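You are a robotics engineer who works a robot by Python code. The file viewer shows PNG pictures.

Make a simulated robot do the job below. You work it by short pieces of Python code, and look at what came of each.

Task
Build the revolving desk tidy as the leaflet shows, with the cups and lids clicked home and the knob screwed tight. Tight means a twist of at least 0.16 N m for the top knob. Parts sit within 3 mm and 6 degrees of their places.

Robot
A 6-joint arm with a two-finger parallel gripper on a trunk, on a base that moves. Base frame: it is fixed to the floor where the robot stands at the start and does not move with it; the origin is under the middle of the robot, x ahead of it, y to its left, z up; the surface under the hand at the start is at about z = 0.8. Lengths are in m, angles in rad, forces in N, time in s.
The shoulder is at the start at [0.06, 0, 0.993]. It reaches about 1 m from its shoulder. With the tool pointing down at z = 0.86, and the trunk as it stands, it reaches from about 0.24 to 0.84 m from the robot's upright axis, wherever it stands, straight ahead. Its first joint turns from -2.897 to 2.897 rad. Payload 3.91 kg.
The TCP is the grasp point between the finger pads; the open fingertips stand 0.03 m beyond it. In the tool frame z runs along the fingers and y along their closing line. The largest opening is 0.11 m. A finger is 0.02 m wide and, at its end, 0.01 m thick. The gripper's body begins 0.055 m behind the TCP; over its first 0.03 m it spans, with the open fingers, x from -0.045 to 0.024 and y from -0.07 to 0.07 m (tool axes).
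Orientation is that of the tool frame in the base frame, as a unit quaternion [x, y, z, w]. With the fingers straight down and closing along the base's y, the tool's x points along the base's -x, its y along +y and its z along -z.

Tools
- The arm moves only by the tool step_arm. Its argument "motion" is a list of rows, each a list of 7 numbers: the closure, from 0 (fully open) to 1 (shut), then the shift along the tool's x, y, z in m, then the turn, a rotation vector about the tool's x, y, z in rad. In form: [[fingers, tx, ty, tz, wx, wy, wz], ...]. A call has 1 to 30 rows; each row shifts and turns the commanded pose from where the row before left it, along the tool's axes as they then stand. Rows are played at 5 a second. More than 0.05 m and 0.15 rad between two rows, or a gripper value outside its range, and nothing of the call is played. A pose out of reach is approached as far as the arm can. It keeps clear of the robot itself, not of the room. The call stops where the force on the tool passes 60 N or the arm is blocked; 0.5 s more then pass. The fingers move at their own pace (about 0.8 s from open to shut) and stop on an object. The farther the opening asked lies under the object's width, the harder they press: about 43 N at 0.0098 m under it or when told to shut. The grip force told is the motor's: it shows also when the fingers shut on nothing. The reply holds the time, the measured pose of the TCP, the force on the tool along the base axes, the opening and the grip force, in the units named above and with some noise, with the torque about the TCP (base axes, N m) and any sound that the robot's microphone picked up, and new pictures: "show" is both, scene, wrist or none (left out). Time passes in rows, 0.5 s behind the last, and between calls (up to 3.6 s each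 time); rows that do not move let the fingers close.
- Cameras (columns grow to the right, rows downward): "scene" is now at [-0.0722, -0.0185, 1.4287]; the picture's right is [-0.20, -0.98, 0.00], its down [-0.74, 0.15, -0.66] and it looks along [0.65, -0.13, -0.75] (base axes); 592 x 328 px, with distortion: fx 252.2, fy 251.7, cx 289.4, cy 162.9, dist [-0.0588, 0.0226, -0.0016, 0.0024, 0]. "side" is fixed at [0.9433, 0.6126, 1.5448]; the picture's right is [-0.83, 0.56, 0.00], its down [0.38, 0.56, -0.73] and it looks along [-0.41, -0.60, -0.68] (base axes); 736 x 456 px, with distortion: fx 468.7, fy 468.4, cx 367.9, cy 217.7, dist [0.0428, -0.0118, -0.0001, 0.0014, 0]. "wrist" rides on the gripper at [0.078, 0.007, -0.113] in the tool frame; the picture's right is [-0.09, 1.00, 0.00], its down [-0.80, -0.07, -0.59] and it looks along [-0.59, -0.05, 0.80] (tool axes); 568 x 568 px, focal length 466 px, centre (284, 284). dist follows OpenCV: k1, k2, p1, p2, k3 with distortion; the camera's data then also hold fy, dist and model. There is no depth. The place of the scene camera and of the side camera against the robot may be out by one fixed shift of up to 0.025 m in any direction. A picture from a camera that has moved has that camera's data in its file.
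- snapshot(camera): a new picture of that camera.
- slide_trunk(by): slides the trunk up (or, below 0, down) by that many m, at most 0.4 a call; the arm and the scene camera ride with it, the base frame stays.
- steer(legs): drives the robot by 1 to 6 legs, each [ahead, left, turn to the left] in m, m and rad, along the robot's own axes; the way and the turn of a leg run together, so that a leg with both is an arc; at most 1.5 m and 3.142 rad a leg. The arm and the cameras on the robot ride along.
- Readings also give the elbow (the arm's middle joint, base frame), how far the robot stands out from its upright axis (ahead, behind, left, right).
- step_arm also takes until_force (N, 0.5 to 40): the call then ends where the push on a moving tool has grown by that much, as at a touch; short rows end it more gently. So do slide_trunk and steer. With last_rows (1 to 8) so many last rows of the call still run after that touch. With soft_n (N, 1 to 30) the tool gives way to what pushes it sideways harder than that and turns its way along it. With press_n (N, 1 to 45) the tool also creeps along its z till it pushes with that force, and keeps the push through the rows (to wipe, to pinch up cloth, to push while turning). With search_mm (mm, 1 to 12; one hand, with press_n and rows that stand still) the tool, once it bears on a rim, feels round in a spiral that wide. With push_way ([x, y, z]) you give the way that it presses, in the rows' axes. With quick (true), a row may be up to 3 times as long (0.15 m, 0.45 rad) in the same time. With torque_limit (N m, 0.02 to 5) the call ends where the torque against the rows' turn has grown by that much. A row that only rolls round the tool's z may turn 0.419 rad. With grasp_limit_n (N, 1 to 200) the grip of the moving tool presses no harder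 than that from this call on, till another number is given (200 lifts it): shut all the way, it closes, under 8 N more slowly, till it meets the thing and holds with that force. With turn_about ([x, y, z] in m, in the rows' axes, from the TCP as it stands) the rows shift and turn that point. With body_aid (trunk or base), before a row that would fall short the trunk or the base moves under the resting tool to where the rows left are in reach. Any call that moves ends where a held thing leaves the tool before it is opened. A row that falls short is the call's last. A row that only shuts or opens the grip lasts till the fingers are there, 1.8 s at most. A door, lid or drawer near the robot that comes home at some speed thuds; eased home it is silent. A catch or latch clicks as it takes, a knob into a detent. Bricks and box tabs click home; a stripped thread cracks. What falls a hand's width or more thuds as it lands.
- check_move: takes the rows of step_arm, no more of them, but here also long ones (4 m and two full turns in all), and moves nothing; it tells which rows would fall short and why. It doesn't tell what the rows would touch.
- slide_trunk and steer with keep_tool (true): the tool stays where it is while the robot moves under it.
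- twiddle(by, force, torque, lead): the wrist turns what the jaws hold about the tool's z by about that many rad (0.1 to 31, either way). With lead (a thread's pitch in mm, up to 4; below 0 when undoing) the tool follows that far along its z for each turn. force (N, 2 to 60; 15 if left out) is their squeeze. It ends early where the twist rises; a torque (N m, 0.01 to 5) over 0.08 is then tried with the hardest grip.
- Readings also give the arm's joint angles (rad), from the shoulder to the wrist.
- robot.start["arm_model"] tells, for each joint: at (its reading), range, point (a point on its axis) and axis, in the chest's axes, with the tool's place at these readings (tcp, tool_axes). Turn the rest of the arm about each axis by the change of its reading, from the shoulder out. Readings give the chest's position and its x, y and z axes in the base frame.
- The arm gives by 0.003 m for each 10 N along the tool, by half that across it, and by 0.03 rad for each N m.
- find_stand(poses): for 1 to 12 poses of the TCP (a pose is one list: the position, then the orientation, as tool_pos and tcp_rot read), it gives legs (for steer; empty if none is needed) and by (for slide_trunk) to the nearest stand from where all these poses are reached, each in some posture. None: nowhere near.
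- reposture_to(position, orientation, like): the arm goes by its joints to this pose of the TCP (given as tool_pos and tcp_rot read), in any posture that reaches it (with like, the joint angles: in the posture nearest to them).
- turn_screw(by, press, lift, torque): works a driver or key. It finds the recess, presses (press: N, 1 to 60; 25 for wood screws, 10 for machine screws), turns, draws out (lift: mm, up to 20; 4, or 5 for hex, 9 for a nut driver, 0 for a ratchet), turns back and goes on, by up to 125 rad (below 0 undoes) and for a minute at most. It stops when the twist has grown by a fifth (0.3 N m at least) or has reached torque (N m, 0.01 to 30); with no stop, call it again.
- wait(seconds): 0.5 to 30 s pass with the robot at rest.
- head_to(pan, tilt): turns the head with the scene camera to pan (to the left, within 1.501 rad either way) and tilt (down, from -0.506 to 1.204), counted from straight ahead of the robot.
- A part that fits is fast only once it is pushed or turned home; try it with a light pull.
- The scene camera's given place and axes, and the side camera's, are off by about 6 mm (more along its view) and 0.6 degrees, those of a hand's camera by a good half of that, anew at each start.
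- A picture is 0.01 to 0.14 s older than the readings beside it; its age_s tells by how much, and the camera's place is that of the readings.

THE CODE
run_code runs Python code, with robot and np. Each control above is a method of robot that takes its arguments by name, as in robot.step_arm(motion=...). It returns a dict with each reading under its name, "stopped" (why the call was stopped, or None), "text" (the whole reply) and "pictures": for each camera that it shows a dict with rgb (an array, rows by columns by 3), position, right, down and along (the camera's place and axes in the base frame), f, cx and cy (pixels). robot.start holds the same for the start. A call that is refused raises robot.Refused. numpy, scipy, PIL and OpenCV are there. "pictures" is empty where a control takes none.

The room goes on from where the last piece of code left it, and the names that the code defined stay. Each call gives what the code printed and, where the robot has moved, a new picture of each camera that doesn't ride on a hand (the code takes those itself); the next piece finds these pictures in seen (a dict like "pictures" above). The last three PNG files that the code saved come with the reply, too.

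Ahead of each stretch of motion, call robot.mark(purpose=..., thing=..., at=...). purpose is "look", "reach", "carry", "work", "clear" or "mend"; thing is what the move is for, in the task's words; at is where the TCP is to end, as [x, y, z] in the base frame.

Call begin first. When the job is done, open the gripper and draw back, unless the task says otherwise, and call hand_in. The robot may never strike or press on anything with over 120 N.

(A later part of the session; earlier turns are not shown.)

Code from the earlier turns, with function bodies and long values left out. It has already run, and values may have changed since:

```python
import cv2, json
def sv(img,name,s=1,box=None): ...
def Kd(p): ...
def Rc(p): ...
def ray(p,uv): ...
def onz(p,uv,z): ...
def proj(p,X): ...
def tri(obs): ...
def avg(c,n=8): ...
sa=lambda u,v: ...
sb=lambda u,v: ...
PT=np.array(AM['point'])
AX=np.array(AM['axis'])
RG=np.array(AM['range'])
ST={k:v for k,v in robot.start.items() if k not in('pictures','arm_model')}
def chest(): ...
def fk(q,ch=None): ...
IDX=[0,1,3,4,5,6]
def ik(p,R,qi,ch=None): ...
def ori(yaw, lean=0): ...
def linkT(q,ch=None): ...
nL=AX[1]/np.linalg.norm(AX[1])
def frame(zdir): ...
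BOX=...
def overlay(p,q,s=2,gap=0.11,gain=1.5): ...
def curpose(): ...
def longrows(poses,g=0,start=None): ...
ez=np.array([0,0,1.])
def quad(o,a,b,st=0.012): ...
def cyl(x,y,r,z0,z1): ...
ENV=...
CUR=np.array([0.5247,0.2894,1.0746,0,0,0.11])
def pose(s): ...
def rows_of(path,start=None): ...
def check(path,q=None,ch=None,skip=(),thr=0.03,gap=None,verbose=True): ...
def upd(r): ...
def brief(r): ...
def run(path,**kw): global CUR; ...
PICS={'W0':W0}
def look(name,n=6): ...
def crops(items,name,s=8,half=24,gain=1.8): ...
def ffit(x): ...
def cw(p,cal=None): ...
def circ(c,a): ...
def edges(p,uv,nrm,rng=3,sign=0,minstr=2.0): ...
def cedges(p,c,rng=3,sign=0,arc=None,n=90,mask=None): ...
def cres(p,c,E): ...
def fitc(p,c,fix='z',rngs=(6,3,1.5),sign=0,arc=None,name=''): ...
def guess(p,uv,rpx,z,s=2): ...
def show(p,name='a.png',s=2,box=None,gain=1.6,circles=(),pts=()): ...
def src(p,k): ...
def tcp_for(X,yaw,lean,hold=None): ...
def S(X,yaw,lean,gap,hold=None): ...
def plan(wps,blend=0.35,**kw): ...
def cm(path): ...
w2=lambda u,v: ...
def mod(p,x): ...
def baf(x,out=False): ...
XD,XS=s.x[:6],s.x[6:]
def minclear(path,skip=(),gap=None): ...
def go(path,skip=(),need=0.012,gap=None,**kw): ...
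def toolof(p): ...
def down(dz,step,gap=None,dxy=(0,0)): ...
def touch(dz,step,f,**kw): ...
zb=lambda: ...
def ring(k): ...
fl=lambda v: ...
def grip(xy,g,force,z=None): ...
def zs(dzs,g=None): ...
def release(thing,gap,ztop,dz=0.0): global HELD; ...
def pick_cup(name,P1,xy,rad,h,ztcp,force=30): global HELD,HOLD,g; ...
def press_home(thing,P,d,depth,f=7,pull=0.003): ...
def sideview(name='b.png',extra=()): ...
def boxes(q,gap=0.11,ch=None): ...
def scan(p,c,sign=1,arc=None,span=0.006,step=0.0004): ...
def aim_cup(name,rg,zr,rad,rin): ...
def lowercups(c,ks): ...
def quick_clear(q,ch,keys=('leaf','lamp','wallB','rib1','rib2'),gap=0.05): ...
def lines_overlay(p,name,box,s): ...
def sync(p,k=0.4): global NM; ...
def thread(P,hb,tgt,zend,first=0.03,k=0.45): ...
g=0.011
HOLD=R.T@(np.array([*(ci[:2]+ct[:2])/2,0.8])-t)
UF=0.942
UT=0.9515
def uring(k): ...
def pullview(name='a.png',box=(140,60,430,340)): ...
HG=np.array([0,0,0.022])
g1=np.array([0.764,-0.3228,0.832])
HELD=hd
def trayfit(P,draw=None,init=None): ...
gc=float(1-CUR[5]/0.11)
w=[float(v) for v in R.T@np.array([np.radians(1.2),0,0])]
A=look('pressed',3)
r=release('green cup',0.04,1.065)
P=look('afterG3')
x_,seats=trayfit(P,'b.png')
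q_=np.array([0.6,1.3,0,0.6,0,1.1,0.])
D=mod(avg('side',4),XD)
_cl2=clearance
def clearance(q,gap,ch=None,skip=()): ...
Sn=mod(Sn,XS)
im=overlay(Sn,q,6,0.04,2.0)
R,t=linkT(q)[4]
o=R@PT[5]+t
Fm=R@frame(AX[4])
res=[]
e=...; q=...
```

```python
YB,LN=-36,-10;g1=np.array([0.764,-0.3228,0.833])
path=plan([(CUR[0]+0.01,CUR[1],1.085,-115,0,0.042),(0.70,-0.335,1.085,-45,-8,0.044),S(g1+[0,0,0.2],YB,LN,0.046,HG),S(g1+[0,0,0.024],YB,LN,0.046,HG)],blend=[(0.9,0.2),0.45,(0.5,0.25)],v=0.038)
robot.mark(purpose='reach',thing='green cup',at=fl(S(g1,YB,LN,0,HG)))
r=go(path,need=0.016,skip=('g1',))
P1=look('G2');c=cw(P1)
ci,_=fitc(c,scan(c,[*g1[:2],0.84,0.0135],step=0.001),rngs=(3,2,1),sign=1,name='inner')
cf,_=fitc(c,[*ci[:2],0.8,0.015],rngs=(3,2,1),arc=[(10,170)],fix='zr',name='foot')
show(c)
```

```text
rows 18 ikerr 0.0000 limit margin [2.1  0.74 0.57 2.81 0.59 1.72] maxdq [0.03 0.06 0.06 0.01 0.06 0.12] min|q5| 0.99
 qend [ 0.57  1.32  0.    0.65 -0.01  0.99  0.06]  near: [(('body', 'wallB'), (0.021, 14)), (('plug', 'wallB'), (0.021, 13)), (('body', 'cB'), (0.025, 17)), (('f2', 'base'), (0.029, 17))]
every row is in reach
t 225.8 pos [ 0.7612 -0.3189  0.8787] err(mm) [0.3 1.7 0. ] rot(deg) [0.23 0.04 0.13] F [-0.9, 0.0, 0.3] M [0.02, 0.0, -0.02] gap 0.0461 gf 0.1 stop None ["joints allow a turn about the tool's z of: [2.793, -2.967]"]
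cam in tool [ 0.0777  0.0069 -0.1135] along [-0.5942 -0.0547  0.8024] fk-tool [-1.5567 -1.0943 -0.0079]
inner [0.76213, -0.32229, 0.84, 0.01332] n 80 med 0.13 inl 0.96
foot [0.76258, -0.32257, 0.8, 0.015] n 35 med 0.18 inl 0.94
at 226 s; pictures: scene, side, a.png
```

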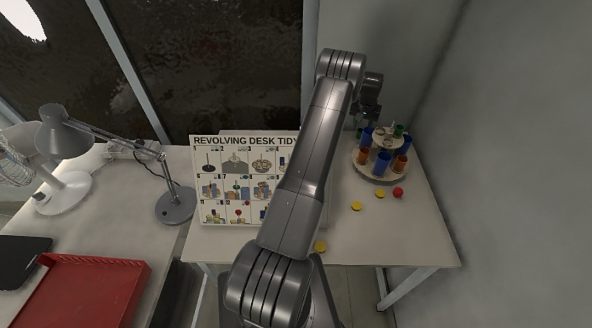

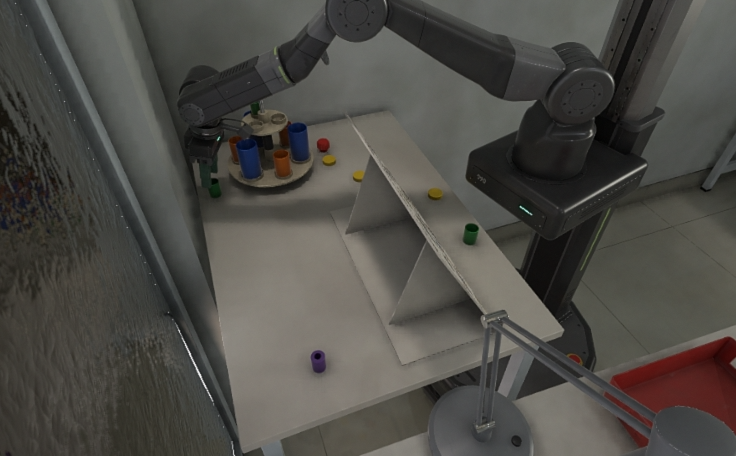

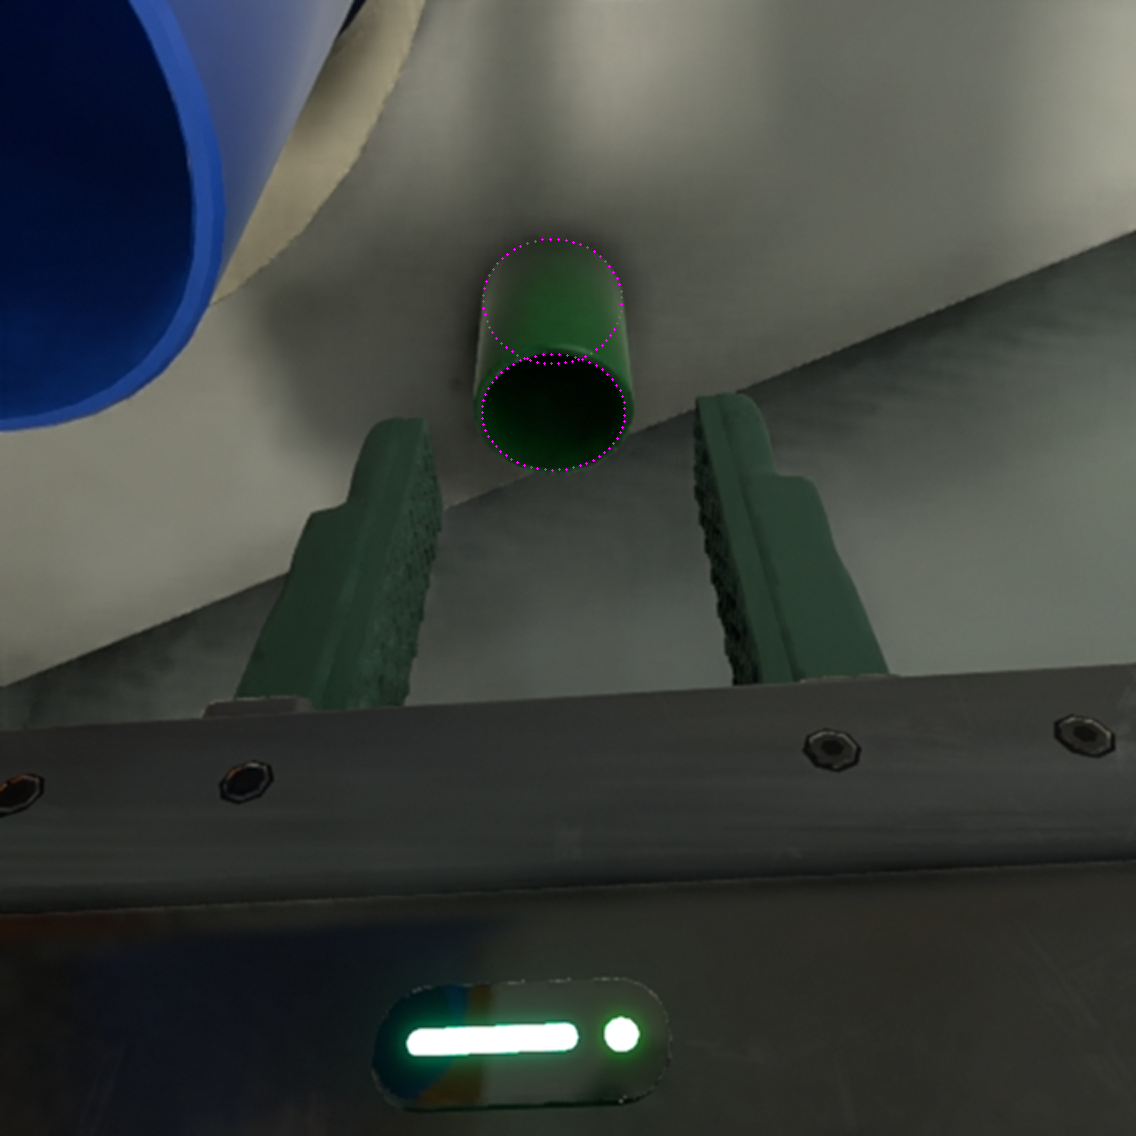

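```python
e=S((*(ci[:2]+cf[:2])/2,0.833),YB,LN,0.046,HG)
h0=pick_cup('g1',P1,e[:2],0.015,0.04,e[2])
UC=np.array([0.6039,-0.3362]);rg=uring(1);Y2=-31
path=plan([S((h0[0],h0[1],1.045),YB,LN,g),S((0.63,-0.29,1.045),Y2,LN,g),S((*rg,1.02),Y2,LN,g),S((*rg,UT+0.009),Y2,LN,g)],blend=[(0.25,0.5),(0.4,0.5),(0.4,0.5)],v=0.038,acc=0.4)
robot.mark(purpose='carry',thing='green cup',at=fl(tcp_for((*rg,UF),Y2,LN)))
r=go(path,gap=0.03,need=0.006)
hb,d,cr=aim_cup('g1',rg,UT,0.015,0.0166)
x_,seats=trayfit(PICS['g1_aim'],'b.png')
```

```text
landing err [-0.1  0.9]
t 228.3 pos [ 0.7602 -0.3202  0.8544] err(mm) [ 0.9 -0.  -0.3] rot(deg) [-0.09  0.14  0.1 ] F [0.6, -0.8, 0.3] M [-0.03, 0.0, 0.01] gap 0.0289 gf 25.5 stop None ['mean force: [0.04, 0.15, 0.75]', "joints allow a turn about the tool's z of: [2.793, -2.967]"]
cam in tool [ 0.0787  0.0073 -0.1147] along [-0.5933 -0.0523  0.8033] fk-tool [-1.9355  0.1944  0.0397]
inner [0.76211, -0.32185, 0.84, 0.01474] n 64 med 0.18 inl 0.98
bottom [0.76358, -0.32319, 0.8, 0.015] n 36 med 0.17 inl 0.92
hold [ 0.0044 -0.0001  0.0548] [-0.0005  0.      0.0151]
  landing err [0.3 0.5]
rows 15 ikerr 0.0000 limit margin [2.11 0.72 0.56 2.82 0.71 2.77] maxdq [0.05 0.09 0.15 0.01 0.07 0.06] min|q5| 0.89
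 qend [ 0.75  0.83  0.    1.24  0.04  0.89 -0.23]  near: [(('held', 'stack'), (0.008, 14)), (('held', 'rod'), (0.014, 11)), (('body', 'cB'), (0.021, 0)), (('body', 'wallB'), (0.023, 5)), (('plug', 'wallB'), (0.023, 4)), (('f1', 'rod'), (0.024, 13)), (('f2', 'rod'), (0.025, 14)), (('f1', 'stack'), (0.025, 14)), (('f2', 'stack'), (0.026, 14)), (('f2', 'base'), (0.028, 0))]
every row is in reach
t 231.8 pos [ 0.5696 -0.317   1.0147] err(mm) [-0.4 -0.5 -0.6] rot(deg) [ 0.26 -0.07 -0.06] F [1.2, 0.8, -0.1] M [-0.03, 0.01, 0.01] gap 0.0289 gf 25.1 stop None ["joints allow a turn about the tool's z of: [3.142, -2.618]"]
cam in tool [ 0.0785  0.0065 -0.1138] along [-0.5932 -0.0544  0.8032] fk-tool [-1.5892 -1.0243  0.2163]
hb [ 0.5734 -0.32    0.9601] ring [ 0.5743 -0.3192]
bottom [0.57339, -0.31995, 0.96009, 0.015] n 42 med 0.19 inl 1.00
ring [0.57351, -0.31935, 0.9515, 0.0166] n 24 med 0.22 inl 0.96
  landing err [-0.9 -0.9]
d [0.1186 0.6039] cb-hb [-0.0121  0.0846] cr-rg [-0.8305 -0.1416]
tilt/yaw [ 0.91  0.48 30.11] pos [ 0.6026 -0.3361  0.9381] inl 0.79 191 held-seat [ 0.34 -0.86 17.45]
at 232 s; pictures: scene, side, a.png, b.png
```

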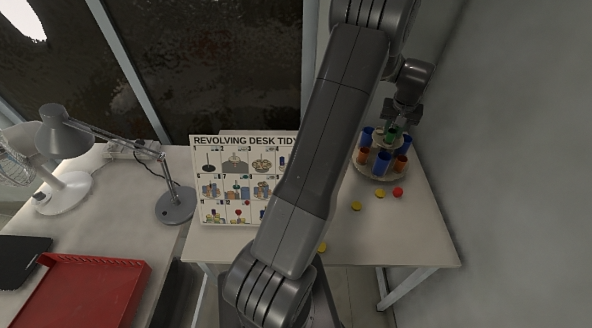

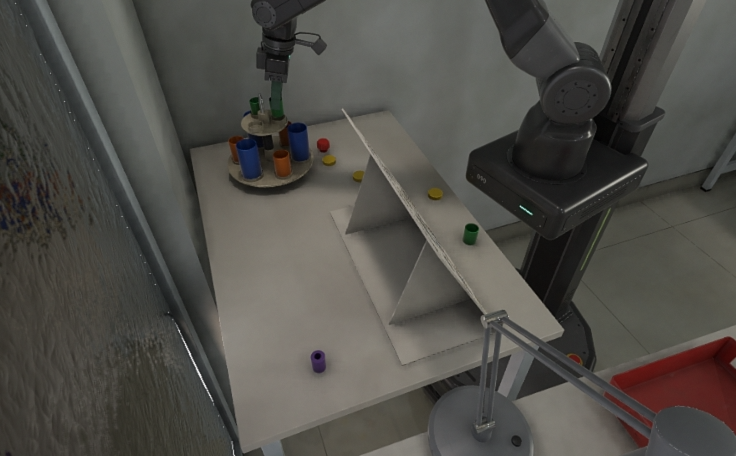

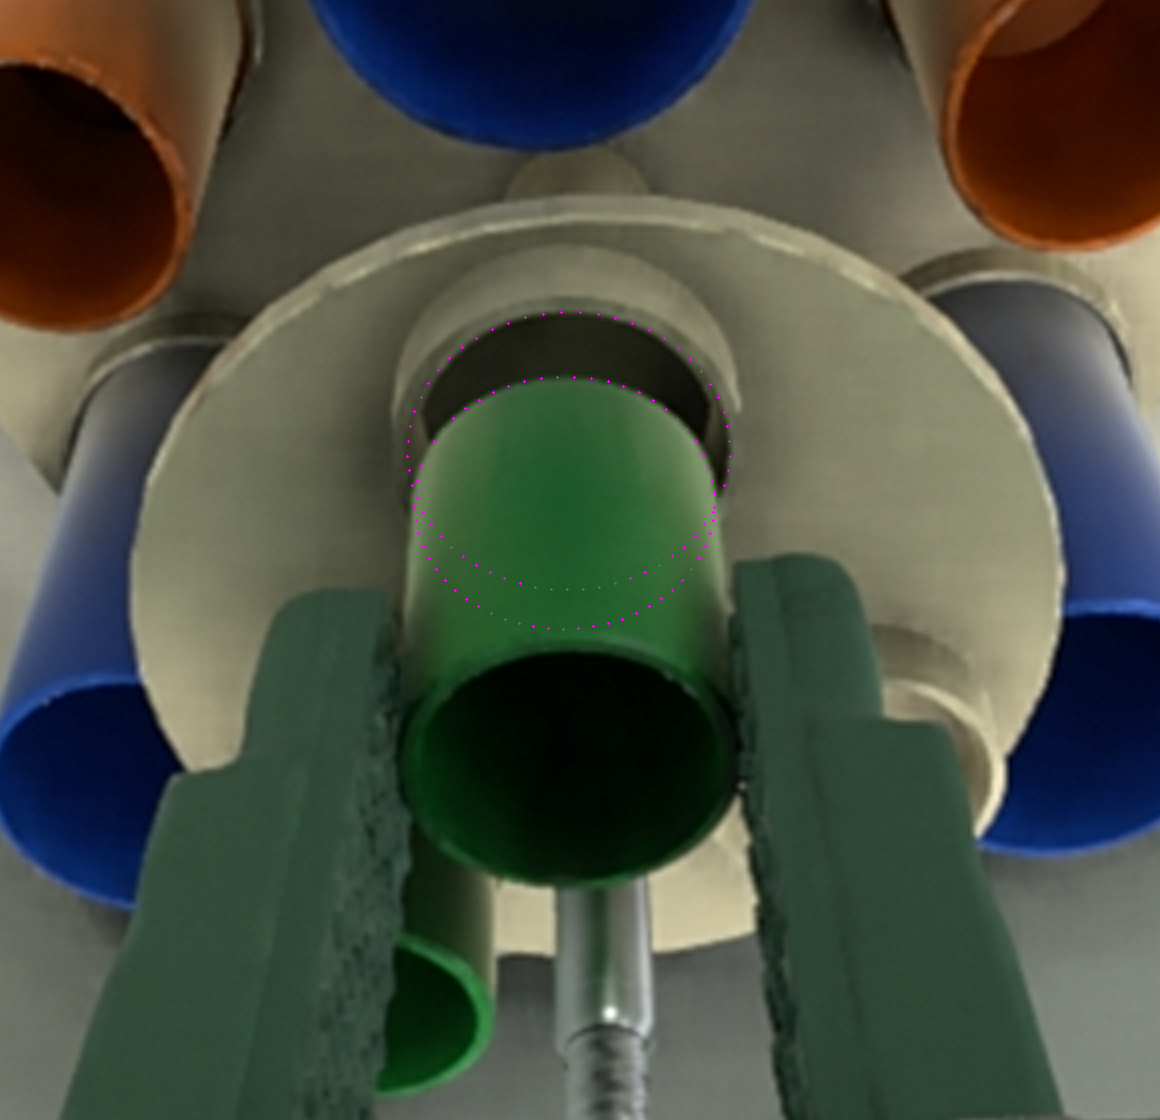

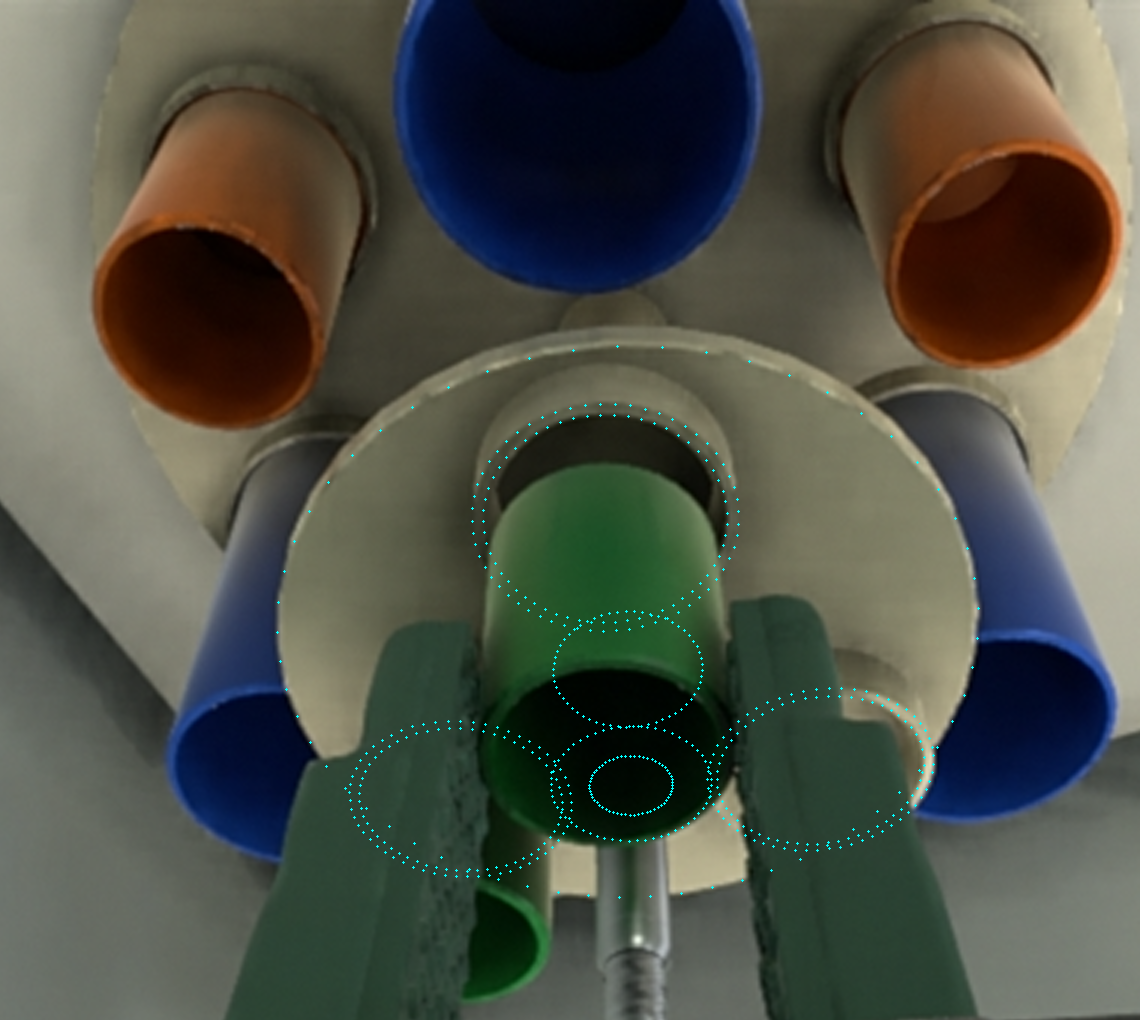

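```python
ok=press_home('green cup',PICS['g1_aim'],np.array([-0.0001,0.0007]),hb[2]-UF,f=12,pull=0.004)
print(ok);trayfit(PICS['pressed'],'b.png')
```

```text
t 234.2 pos [ 0.5714 -0.3165  0.9974] err(mm) [2.5 0.3 8.6] rot(deg) [-0.06 -0.35 -0.1 ] F [-0.5, -0.6, 1.6] M [-0.03, 0.0, -0.06] gap 0.0289 gf 25.3 stop stopped in row 9: the force on the tool changed by as much as was asked; the commanded pose now lies on the row's line, as far along as the tool got ["joints allow a turn about the tool's z of: [3.142, -2.618]", "stopped in row 9: the force on the tool changed by as much as was asked; the commanded pose now lies on the row's line, as far along as the tool got"]
cam in tool [ 0.0781  0.0061 -0.1137] along [-0.5935 -0.0527  0.8031] fk-tool [-2.6346 -2.5586  0.6964]
bottom z 0.9429160008642147
False
tilt/yaw [-0.39 -1.42 30.18] pos [ 0.6036 -0.336   0.9387] inl 0.60 229 held-seat [ 1.39 -1.26  1.07]
at 234 s; pictures: scene, side, b.png
```

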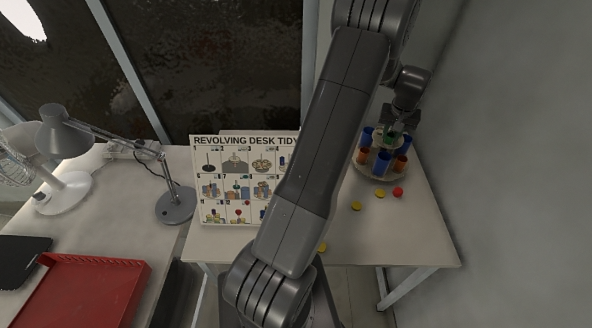

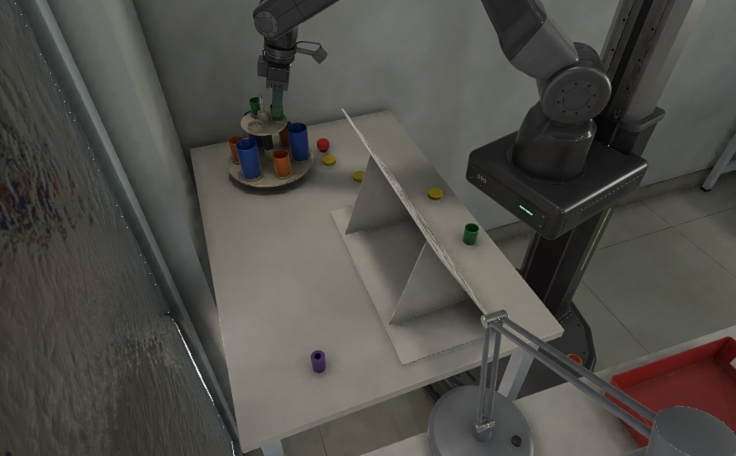

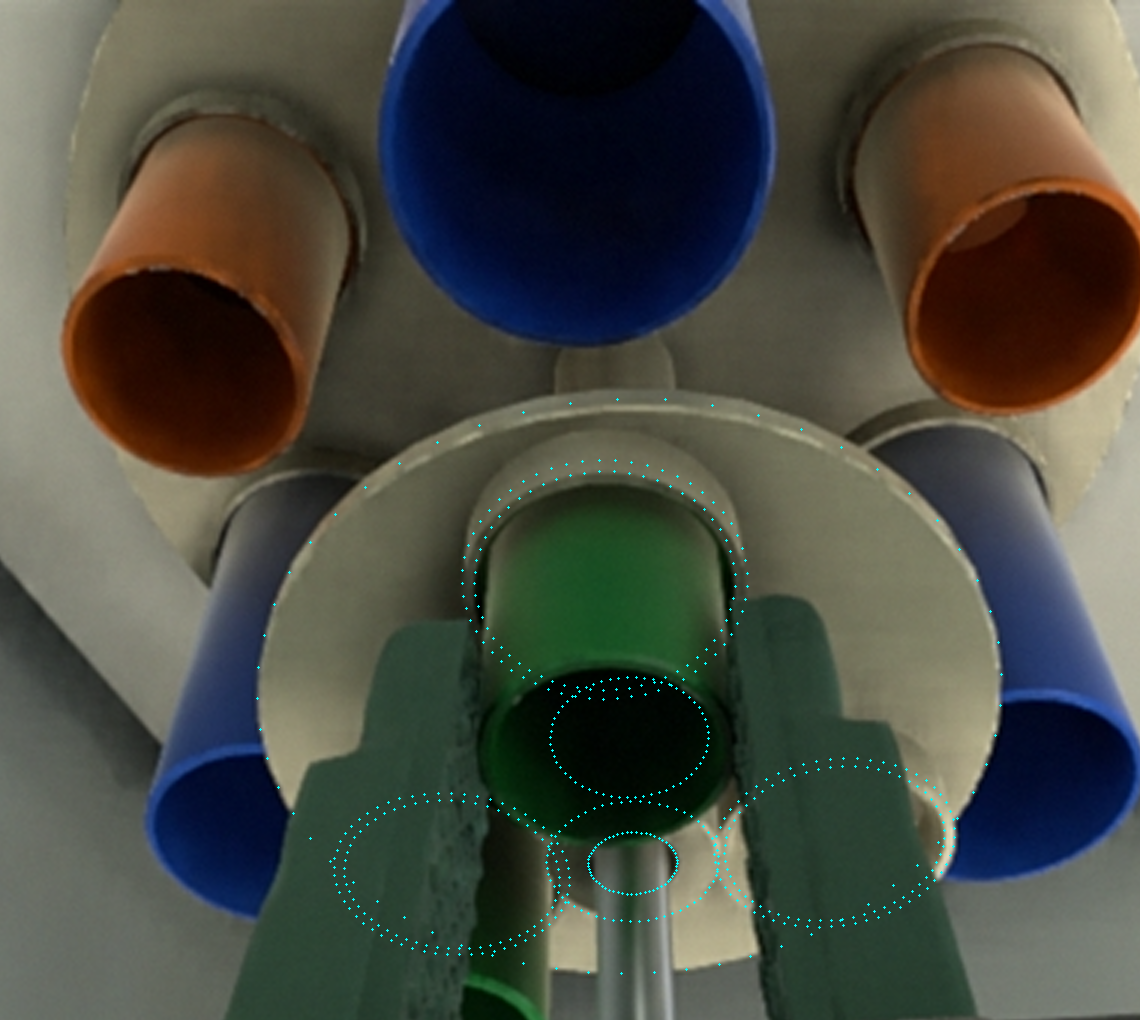

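```python
r=release('green cup',0.04,1.06)
ENV['u1']=cyl(*uring(1),0.015,0.942,0.982)
cp=np.array(ST['chest position'])
ENV['shelf']=np.r_[quad(cp+[0.18,-0.108,-0.255],np.array([0,0.216,0]),ez*0.076),quad(cp+[0.12,-0.108,-0.18],np.array([0,0.216,0]),np.array([0.06,0,0])),quad(cp+[0.08,-0.108,-0.255],np.array([0.1,0,0]),ez*0.076)]
x,y=0.3635,0.1425
for YB in (-75,-50,-30,0,40):
    path=plan([(CUR[0]-0.01,CUR[1],1.08,-31,-10,0.042),(0.39,-0.17,1.06,(YB-31)/2,-3,0.046),(x,y,1.0,YB,0,0.048),(x,y,0.854,YB,0,0.048)],blend=[(0.9,0.2),0.45,(0.4,0.6)])
    print(YB);check(path,skip=('g2',),thr=0.05);cm(path)
```

```text
t 236.0 pos [ 0.5702 -0.319   1.0592] err(mm) [ 1.3 -2.2 -0.8] rot(deg) [-0.04  0.13 -0.09] F [-0.3, 0.7, 0.6] M [0.04, -0.02, -0.02] gap 0.0402 gf 0.0 stop None ["joints allow a turn about the tool's z of: [3.142, -2.793]"]
-75
rows 17 ikerr 0.0000 limit margin [2.1  1.08 0.22 2.8  1.01 1.36] maxdq [0.19 0.22 0.13 0.08 0.22 0.23] min|q5| 0.04
 qend [-0.34  0.98  0.    2.41  0.01 -0.25  1.64]  near: [(('body', 'shelf'), (0.01, 15)), (('F2', 'shelf'), (0.037, 14)), (('f1', 'leaf'), (0.037, 16)), (('wrist', 'shelf'), (0.041, 16)), (('F1', 'leaf'), (0.041, 16)), (('f2', 'shelf'), (0.044, 16)), (('f1', 'rod'), (0.045, 0)), (('f2', 'rod'), (0.048, 0)), (('cam', 'shelf'), (0.048, 16))]
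every row is in reach
-50
rows 17 ikerr 0.0000 limit margin [2.1  1.08 0.22 2.8  1.01 1.79] maxdq [0.19 0.22 0.13 0.08 0.22 0.21] min|q5| 0.04
 qend [-0.34  0.98  0.    2.41  0.01 -0.25  1.2 ]  near: [(('body', 'shelf'), (0.013, 15)), (('cam', 'shelf'), (0.023, 16)), (('wrist', 'shelf'), (0.041, 16)), (('F2', 'shelf'), (0.042, 16)), (('f1', 'leaf'), (0.043, 16)), (('f1', 'rod'), (0.045, 0)), (('f2', 'shelf'), (0.047, 14)), (('f2', 'rod'), (0.048, 0)), (('F1', 'leaf'), (0.048, 16))]
every row is in reach
-30
rows 17 ikerr 0.0000 limit margin [2.1  1.08 0.22 2.8  1.   2.14] maxdq [0.19 0.22 0.13 0.08 0.22 0.19] min|q5| 0.04
 qend [-0.34  0.98  0.    2.41  0.01 -0.25  0.85]  near: [(('cam', 'shelf'), (0.022, 16)), (('body', 'shelf'), (0.025, 15)), (('wrist', 'shelf'), (0.041, 16)), (('f1', 'rod'), (0.045, 0)), (('f2', 'rod'), (0.048, 0))]
every row is in reach
0
rows 17 ikerr 0.0000 limit margin [2.09 1.08 0.22 2.8  1.   2.53] maxdq [0.19 0.22 0.13 0.08 0.22 0.16] min|q5| 0.04
 qend [-0.34  0.98  0.    2.41  0.01 -0.25  0.33]  near: [(('cam', 'shelf'), (0.022, 16)), (('wrist', 'shelf'), (0.041, 16)), (('f1', 'rod'), (0.045, 0)), (('f2', 'rod'), (0.048, 0))]
every row is in reach
40
rows 17 ikerr 0.0000 limit margin [2.08 1.08 0.22 2.79 1.   2.13] maxdq [0.19 0.22 0.12 0.08 0.22 0.14] min|q5| 0.04
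 qend [-0.34  0.98  0.    2.41  0.01 -0.25 -0.37]  near: [(('body', 'shelf'), (0.018, 16)), (('cam', 'shelf'), (0.022, 16)), (('f2', 'leaf'), (0.038, 16)), (('wrist', 'shelf'), (0.041, 16)), (('F2', 'leaf'), (0.043, 16)), (('f1', 'rod'), (0.045, 0)), (('F1', 'shelf'), (0.046, 16)), (('f2', 'rod'), (0.048, 0))]
every row is in reach
at 236 s; pictures: scene, side
```

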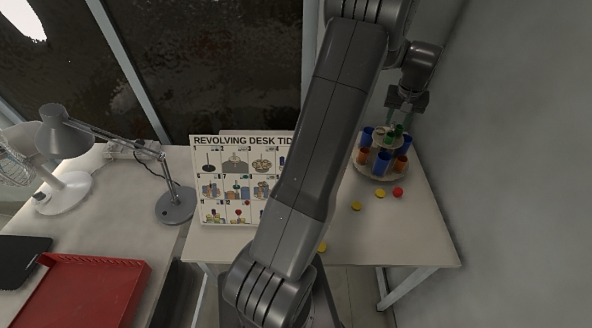

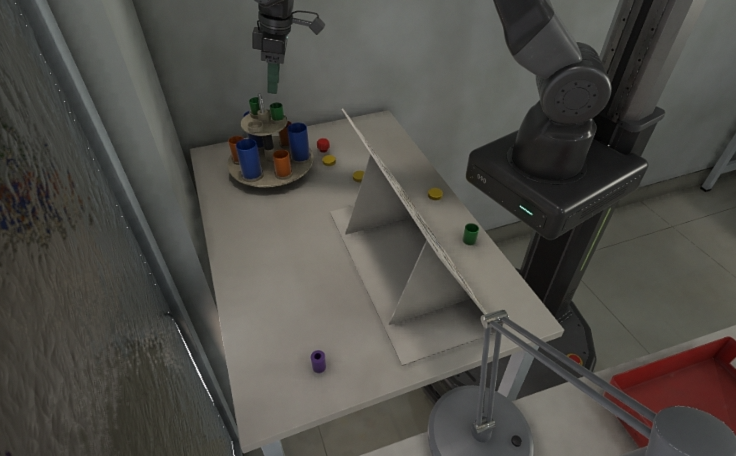

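```python
YB,LN=-10,20;g2=np.array([x,y,0.833])
path=plan([(CUR[0]-0.012,CUR[1]+0.005,1.075,-31,-9,0.042),(0.40,-0.17,1.05,-18,14,0.046),S(g2+[0.012,0,0.14],YB,LN,0.048,HG),S(g2+[0,0,0.026],YB,LN,0.048,HG)],blend=[(0.9,0.2),0.45,(0.4,0.7)],v=0.042)
robot.mark(purpose='reach',thing='green cup',at=fl(S(g2,YB,LN,0,HG)))
check([path[-1],S(g2,YB,LN,0.048,HG)],q=check(path,verbose=False),thr=0.06)
r=go(path,need=0.025,skip=('g2',))
P1=look('G3');c=cw(P1)
ci,_=fitc(c,scan(c,[*g2[:2],0.84,0.0135],step=0.001),rngs=(3,2,1),sign=1,name='inner')
cf,_=fitc(c,[*ci[:2],0.8,0.015],rngs=(3,2,1),arc=[(10,170)],fix='zr',name='foot')
show(c)
```

```text
rows 2 ikerr 0.0000 limit margin [2.68 1.13 0.49 2.57 1.52 2.89] maxdq [0.   0.09 0.02 0.04 0.07 0.05] min|q5| 0.41
 qend [-0.18  0.93  0.    2.14  0.3   0.41  0.07]  near: [(('f1', 'g2'), (0.005, 1)), (('f2', 'g2'), (0.011, 1)), (('F1', 'g2'), (0.016, 1)), (('F2', 'g2'), (0.021, 1)), (('plug', 'leaf'), (0.04, 1)), (('wrist', 'leaf'), (0.052, 1)), (('body', 'leaf'), (0.057, 1)), (('cam', 'shelf'), (0.057, 1))]
rows 17 ikerr 0.0000 limit margin [2.11 1.22 0.48 2.61 0.91 2.69] maxdq [0.13 0.13 0.1  0.06 0.14 0.08] min|q5| 0.48
 qend [-0.19  0.84  0.    2.16  0.26  0.48  0.11]  near: []
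every row is in reach
t 239.9 pos [0.3718 0.1412 0.8791] err(mm) [ 0.9  0.  -0.6] rot(deg) [-0.03 -0.11 -0.02] F [0.1, 0.1, -0.2] M [-0.04, -0.08, -0.04] gap 0.0473 gf 0.0 stop None ["joints allow a turn about the tool's z of: [2.793, -2.967]"]
cam in tool [ 0.0775  0.0047 -0.1131] along [-0.5921 -0.0521  0.8042] fk-tool [ 1.257  -2.6366  0.3058]
inner [0.36342, 0.14377, 0.84, 0.01396] n 64 med 0.18 inl 0.92
foot [0.36286, 0.14374, 0.8, 0.015] n 26 med 0.13 inl 0.92
at 240 s; pictures: scene, side, a.png
```

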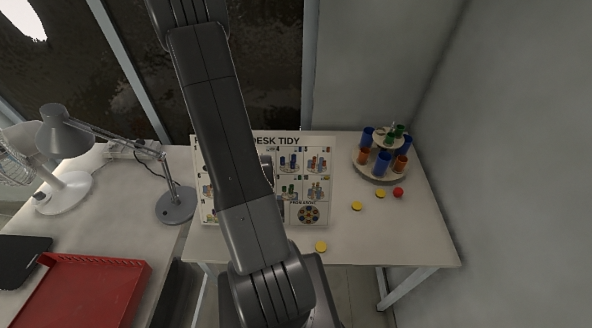

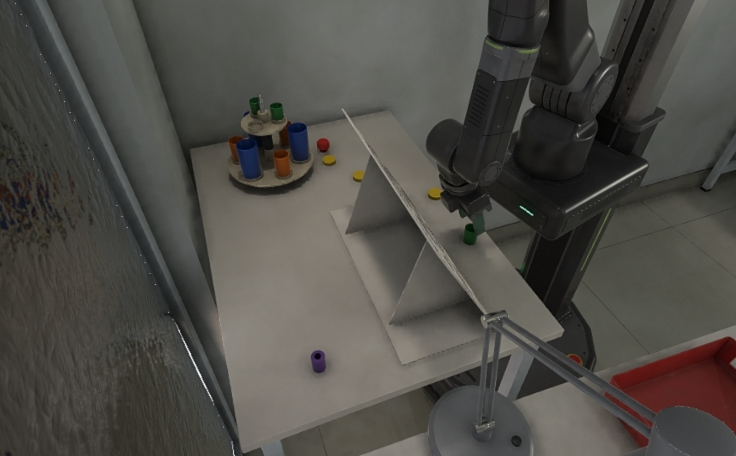

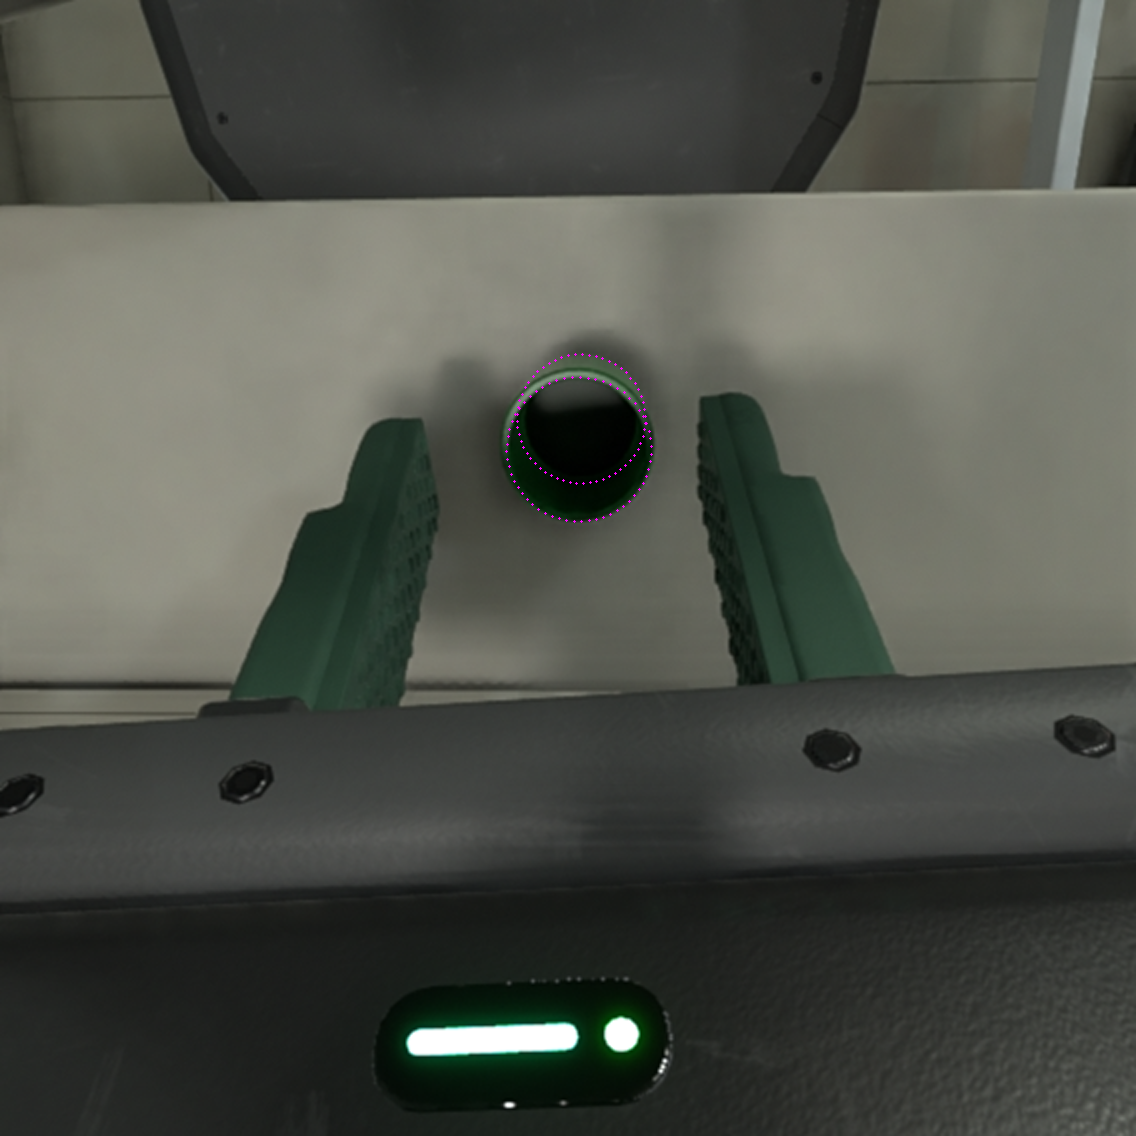

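```python
e=S((0.3629,0.1437,0.833),YB,LN,0.048,HG)
h0=pick_cup('g2',P1,e[:2],0.015,0.04,e[2])
UC=np.array([0.6037,-0.3362]);rg=uring(0);Y2=12
path=plan([S((h0[0]+0.012,h0[1],0.95),YB,LN,g),S((0.39,-0.17,1.02),-5,LN,g),S((rg[0]-0.02,rg[1]+0.015,1.06),Y2,LN,g),S((*rg,1.02),Y2,LN,g),S((*rg,UT+0.009),Y2,LN,g)],blend=[(0.6,0.4),0.45,(0.3,0.6),(0.4,0.4)],v=0.042,acc=0.4)
robot.mark(purpose='carry',thing='green cup',at=fl(tcp_for((*rg,UF),Y2,LN)))
r=go(path,gap=0.03,need=0.006)
hb,d,cr=aim_cup('g2',rg,UT,0.015,0.0166)
x_,seats=trayfit(PICS['g2_aim'],'b.png')
```

```text
landing err [ 0.9 -1.7]
t 242.7 pos [0.3725 0.1426 0.8545] err(mm) [2.2 0.2 0.8] rot(deg) [-0.03  0.12 -0.13] F [-0.7, 0.1, 1.3] M [-0.02, -0.01, 0.03] gap 0.0289 gf 28.7 stop None ['mean force: [0.41, -0.1, -0.24]', "joints allow a turn about the tool's z of: [2.967, -2.967]"]
cam in tool [ 0.0795  0.0074 -0.1142] along [-0.5922 -0.0521  0.8042] fk-tool [-0.027  -1.2777  0.7449]
inner [0.37254, 0.14152, 0.84, 0.01411] n 8 med 0.20 inl 1.00
bottom [0.37393, 0.14135, 0.8, 0.015] n 10 med 0.13 inl 1.00
hold [-0.0207 -0.0007  0.051 ] [-0.0056 -0.0008  0.0139]
  landing err [ 2.2 -0.6]
rows 21 ikerr 0.0000 limit margin [2.22 0.95 0.49 2.58 0.38 2.21] maxdq [0.12 0.15 0.17 0.06 0.14 0.1 ] min|q5| 0.45
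 qend [ 0.61  1.11  0.    0.77 -0.25  1.51 -0.77]  near: [(('f2', 'rod'), (0.005, 20)), (('held', 'stack'), (0.007, 20)), (('held', 'rod'), (0.013, 18)), (('f2', 'u2'), (0.014, 20)), (('F2', 'rod'), (0.016, 20)), (('f2', 'stack'), (0.02, 20)), (('f1', 'u1'), (0.023, 20)), (('f1', 'rod'), (0.024, 20)), (('f1', 'stack'), (0.028, 20)), (('F2', 'u2'), (0.028, 20))]
Traceback (most recent call last):
  File "code87", line 7, in <module>
    r=go(path,gap=0.03,need=0.006)
  File "code18", line 17, in go
    assert minclear(path,skip,gap)>=need,'too near'
           ^^^^^^^^^^^^^^^^^^^^^^^^^^^^^
AssertionError: too near
at 243 s; pictures: scene, side, b.png
```

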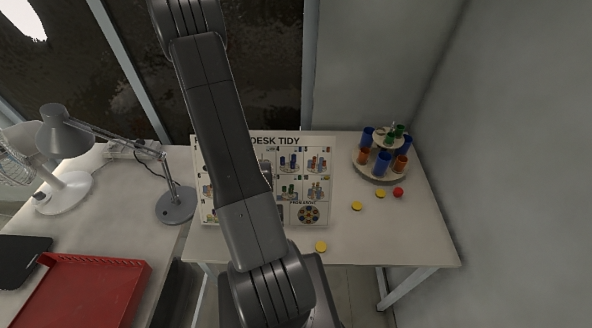

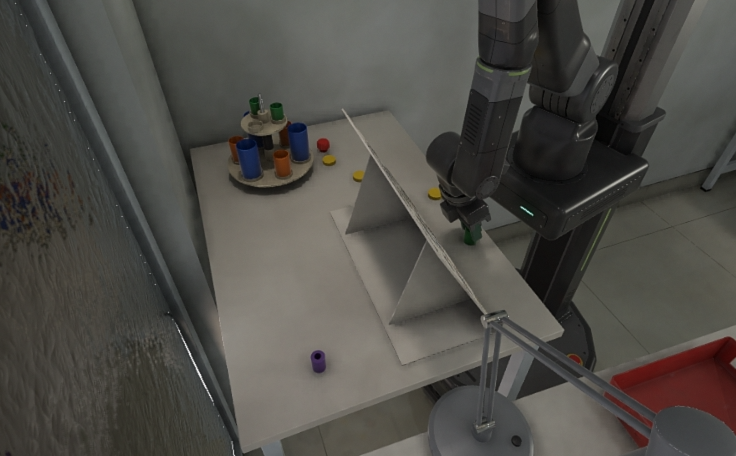

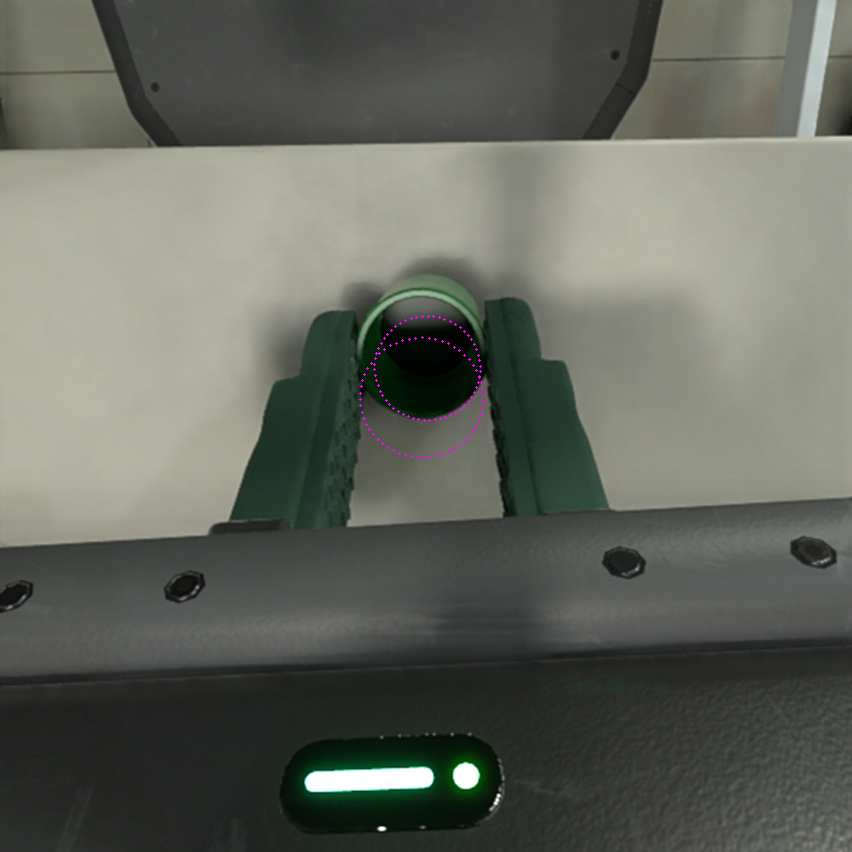

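```python
import inspect
P=PICS['g2_held']
c=cw(P);t,R=toolof(P)
s0=scan(c,[0.3632,0.1437,0.84,0.0135])
print('scan',s0)
ci=fitc(c,s0,rngs=(3,2,1),sign=1)
print(ci)
print(CUR,t)
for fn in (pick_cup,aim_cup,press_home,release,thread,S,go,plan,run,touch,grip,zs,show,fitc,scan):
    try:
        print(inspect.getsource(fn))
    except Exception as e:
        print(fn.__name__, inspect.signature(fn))
```

```text
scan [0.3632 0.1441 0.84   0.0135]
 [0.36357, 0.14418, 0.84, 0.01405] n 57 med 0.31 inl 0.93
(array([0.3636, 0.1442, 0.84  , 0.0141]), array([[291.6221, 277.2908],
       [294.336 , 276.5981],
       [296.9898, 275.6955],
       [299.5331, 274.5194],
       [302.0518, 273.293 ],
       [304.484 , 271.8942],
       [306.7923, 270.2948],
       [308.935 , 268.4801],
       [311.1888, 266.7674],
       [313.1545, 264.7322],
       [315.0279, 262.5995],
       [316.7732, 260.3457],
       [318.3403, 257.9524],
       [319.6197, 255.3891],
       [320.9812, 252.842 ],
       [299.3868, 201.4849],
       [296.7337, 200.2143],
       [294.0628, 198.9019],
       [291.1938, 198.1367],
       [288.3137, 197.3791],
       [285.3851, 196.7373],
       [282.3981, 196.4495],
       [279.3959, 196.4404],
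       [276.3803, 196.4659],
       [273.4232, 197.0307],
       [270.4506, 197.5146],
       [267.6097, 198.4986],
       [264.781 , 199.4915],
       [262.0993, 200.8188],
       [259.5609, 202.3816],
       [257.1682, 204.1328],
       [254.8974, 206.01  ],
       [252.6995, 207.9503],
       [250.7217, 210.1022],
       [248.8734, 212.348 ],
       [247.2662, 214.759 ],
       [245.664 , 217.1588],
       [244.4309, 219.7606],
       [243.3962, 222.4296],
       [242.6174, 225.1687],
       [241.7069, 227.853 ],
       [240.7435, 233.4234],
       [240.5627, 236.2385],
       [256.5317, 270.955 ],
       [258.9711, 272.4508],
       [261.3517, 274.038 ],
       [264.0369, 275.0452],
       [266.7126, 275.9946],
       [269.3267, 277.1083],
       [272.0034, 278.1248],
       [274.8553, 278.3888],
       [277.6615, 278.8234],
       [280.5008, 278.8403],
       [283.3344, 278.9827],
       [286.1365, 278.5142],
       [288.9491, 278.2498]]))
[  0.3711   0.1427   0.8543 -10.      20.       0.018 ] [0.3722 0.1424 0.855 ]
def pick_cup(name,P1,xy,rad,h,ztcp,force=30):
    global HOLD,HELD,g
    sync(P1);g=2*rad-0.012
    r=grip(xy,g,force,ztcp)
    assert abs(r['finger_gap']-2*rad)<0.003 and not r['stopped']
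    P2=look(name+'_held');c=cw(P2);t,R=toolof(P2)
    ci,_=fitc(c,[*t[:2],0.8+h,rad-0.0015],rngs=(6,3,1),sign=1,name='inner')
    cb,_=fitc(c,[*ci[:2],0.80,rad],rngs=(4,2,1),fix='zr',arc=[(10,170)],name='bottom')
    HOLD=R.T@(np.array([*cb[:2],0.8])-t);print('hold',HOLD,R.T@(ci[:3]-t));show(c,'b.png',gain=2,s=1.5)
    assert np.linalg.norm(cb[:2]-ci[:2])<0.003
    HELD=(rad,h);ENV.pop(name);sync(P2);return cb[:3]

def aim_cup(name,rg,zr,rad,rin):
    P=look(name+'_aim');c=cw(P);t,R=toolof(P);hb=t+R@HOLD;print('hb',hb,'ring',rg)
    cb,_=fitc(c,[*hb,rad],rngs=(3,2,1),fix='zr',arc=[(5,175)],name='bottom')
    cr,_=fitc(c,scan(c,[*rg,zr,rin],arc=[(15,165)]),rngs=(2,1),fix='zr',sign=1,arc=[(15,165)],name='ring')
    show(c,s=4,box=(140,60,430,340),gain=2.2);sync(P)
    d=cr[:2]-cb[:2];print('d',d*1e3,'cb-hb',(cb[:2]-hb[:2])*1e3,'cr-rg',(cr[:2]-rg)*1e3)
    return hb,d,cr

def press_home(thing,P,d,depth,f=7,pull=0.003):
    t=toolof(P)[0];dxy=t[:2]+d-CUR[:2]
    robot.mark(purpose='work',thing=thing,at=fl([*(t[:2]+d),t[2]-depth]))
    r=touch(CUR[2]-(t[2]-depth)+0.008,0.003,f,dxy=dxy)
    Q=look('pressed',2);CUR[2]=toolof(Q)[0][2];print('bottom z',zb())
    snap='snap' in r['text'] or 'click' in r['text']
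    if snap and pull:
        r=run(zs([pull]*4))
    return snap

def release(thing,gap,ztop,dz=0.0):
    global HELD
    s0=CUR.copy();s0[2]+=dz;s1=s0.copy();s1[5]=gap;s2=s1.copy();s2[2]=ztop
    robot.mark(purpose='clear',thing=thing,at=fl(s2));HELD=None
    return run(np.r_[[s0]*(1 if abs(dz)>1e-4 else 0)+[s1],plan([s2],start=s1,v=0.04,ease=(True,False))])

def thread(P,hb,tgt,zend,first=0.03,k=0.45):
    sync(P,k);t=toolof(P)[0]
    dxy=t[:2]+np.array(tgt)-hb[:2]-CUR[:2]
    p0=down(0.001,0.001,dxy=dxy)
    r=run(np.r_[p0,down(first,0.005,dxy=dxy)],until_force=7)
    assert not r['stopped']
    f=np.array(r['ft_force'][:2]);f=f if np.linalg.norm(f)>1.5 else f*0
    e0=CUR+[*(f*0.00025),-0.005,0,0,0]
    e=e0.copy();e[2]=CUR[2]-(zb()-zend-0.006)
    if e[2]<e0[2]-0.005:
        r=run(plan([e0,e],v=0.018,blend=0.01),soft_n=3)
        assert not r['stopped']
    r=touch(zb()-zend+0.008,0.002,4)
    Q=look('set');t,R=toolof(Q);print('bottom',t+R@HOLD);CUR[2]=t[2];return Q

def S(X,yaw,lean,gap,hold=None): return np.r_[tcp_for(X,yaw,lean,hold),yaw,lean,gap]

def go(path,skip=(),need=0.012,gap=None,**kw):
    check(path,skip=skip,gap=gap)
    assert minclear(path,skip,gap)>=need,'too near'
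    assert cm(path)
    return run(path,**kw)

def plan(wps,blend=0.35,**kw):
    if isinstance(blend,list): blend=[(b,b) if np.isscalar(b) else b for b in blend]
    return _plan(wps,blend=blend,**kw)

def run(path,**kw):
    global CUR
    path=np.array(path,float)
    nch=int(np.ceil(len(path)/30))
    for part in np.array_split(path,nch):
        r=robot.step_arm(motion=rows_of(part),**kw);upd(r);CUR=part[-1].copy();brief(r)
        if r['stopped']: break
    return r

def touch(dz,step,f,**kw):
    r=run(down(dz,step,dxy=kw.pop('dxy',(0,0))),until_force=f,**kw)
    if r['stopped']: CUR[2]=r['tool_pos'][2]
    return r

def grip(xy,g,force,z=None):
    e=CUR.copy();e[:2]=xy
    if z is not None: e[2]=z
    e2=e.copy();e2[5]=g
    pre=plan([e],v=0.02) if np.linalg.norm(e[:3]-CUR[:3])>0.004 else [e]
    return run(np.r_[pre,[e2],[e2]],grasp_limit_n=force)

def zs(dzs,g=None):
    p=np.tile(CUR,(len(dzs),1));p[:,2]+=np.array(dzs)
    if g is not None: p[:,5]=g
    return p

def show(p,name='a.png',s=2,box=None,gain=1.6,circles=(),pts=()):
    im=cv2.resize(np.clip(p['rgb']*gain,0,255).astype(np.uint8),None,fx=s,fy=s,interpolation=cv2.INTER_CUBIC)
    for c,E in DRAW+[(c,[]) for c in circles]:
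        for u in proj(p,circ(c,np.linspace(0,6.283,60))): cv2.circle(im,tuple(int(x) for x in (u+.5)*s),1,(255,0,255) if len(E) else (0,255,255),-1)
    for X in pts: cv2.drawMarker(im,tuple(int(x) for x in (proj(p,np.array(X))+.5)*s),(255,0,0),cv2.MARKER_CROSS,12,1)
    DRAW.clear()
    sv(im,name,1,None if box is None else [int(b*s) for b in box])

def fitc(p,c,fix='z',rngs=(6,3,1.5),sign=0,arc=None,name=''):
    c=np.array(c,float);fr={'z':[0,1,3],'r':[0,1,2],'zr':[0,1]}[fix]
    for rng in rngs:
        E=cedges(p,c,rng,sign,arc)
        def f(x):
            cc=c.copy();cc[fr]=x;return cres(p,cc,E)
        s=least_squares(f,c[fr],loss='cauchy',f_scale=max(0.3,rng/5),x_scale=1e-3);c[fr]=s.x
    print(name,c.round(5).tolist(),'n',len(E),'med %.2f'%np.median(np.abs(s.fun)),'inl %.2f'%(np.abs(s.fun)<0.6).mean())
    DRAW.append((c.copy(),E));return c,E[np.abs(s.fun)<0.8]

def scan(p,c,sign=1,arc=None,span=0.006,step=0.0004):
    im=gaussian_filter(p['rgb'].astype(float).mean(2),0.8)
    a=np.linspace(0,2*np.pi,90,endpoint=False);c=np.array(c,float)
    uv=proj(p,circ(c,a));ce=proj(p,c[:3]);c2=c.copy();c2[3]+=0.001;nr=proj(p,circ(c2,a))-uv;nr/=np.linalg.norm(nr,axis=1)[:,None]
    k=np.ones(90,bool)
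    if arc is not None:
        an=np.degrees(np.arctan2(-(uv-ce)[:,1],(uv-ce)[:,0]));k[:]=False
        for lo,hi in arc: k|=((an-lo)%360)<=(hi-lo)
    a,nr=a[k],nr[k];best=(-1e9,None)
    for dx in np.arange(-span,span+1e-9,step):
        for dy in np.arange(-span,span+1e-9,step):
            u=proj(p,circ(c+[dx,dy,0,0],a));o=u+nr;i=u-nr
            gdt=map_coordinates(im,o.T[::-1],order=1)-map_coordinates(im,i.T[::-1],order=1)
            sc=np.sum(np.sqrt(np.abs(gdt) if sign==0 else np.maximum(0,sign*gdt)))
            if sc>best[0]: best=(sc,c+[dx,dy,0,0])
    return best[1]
at 243 s; pictures: none, as the robot has not moved
```

```python
ci=ci[0]
cb,_=fitc(c,[*ci[:2],0.80,0.015],rngs=(4,2,1),fix='zr',arc=[(10,170)],name='bottom')
HOLD=R.T@(np.array([*cb[:2],0.8])-t);print('hold',HOLD,R.T@(ci[:3]-t));show(c,'b.png',gain=2,s=2)
h0=cb[:3].copy();print(h0,YB,LN,g,HELD)
```

```text
bottom [0.36292, 0.14437, 0.8, 0.015] n 32 med 0.08 inl 0.97
hold [-0.0101  0.0004  0.0549] [0.0031 0.0003 0.0171]
[0.3629 0.1444 0.8   ] -10 20 0.018 (0.015, 0.04)
at 243 s; pictures: b.png
```

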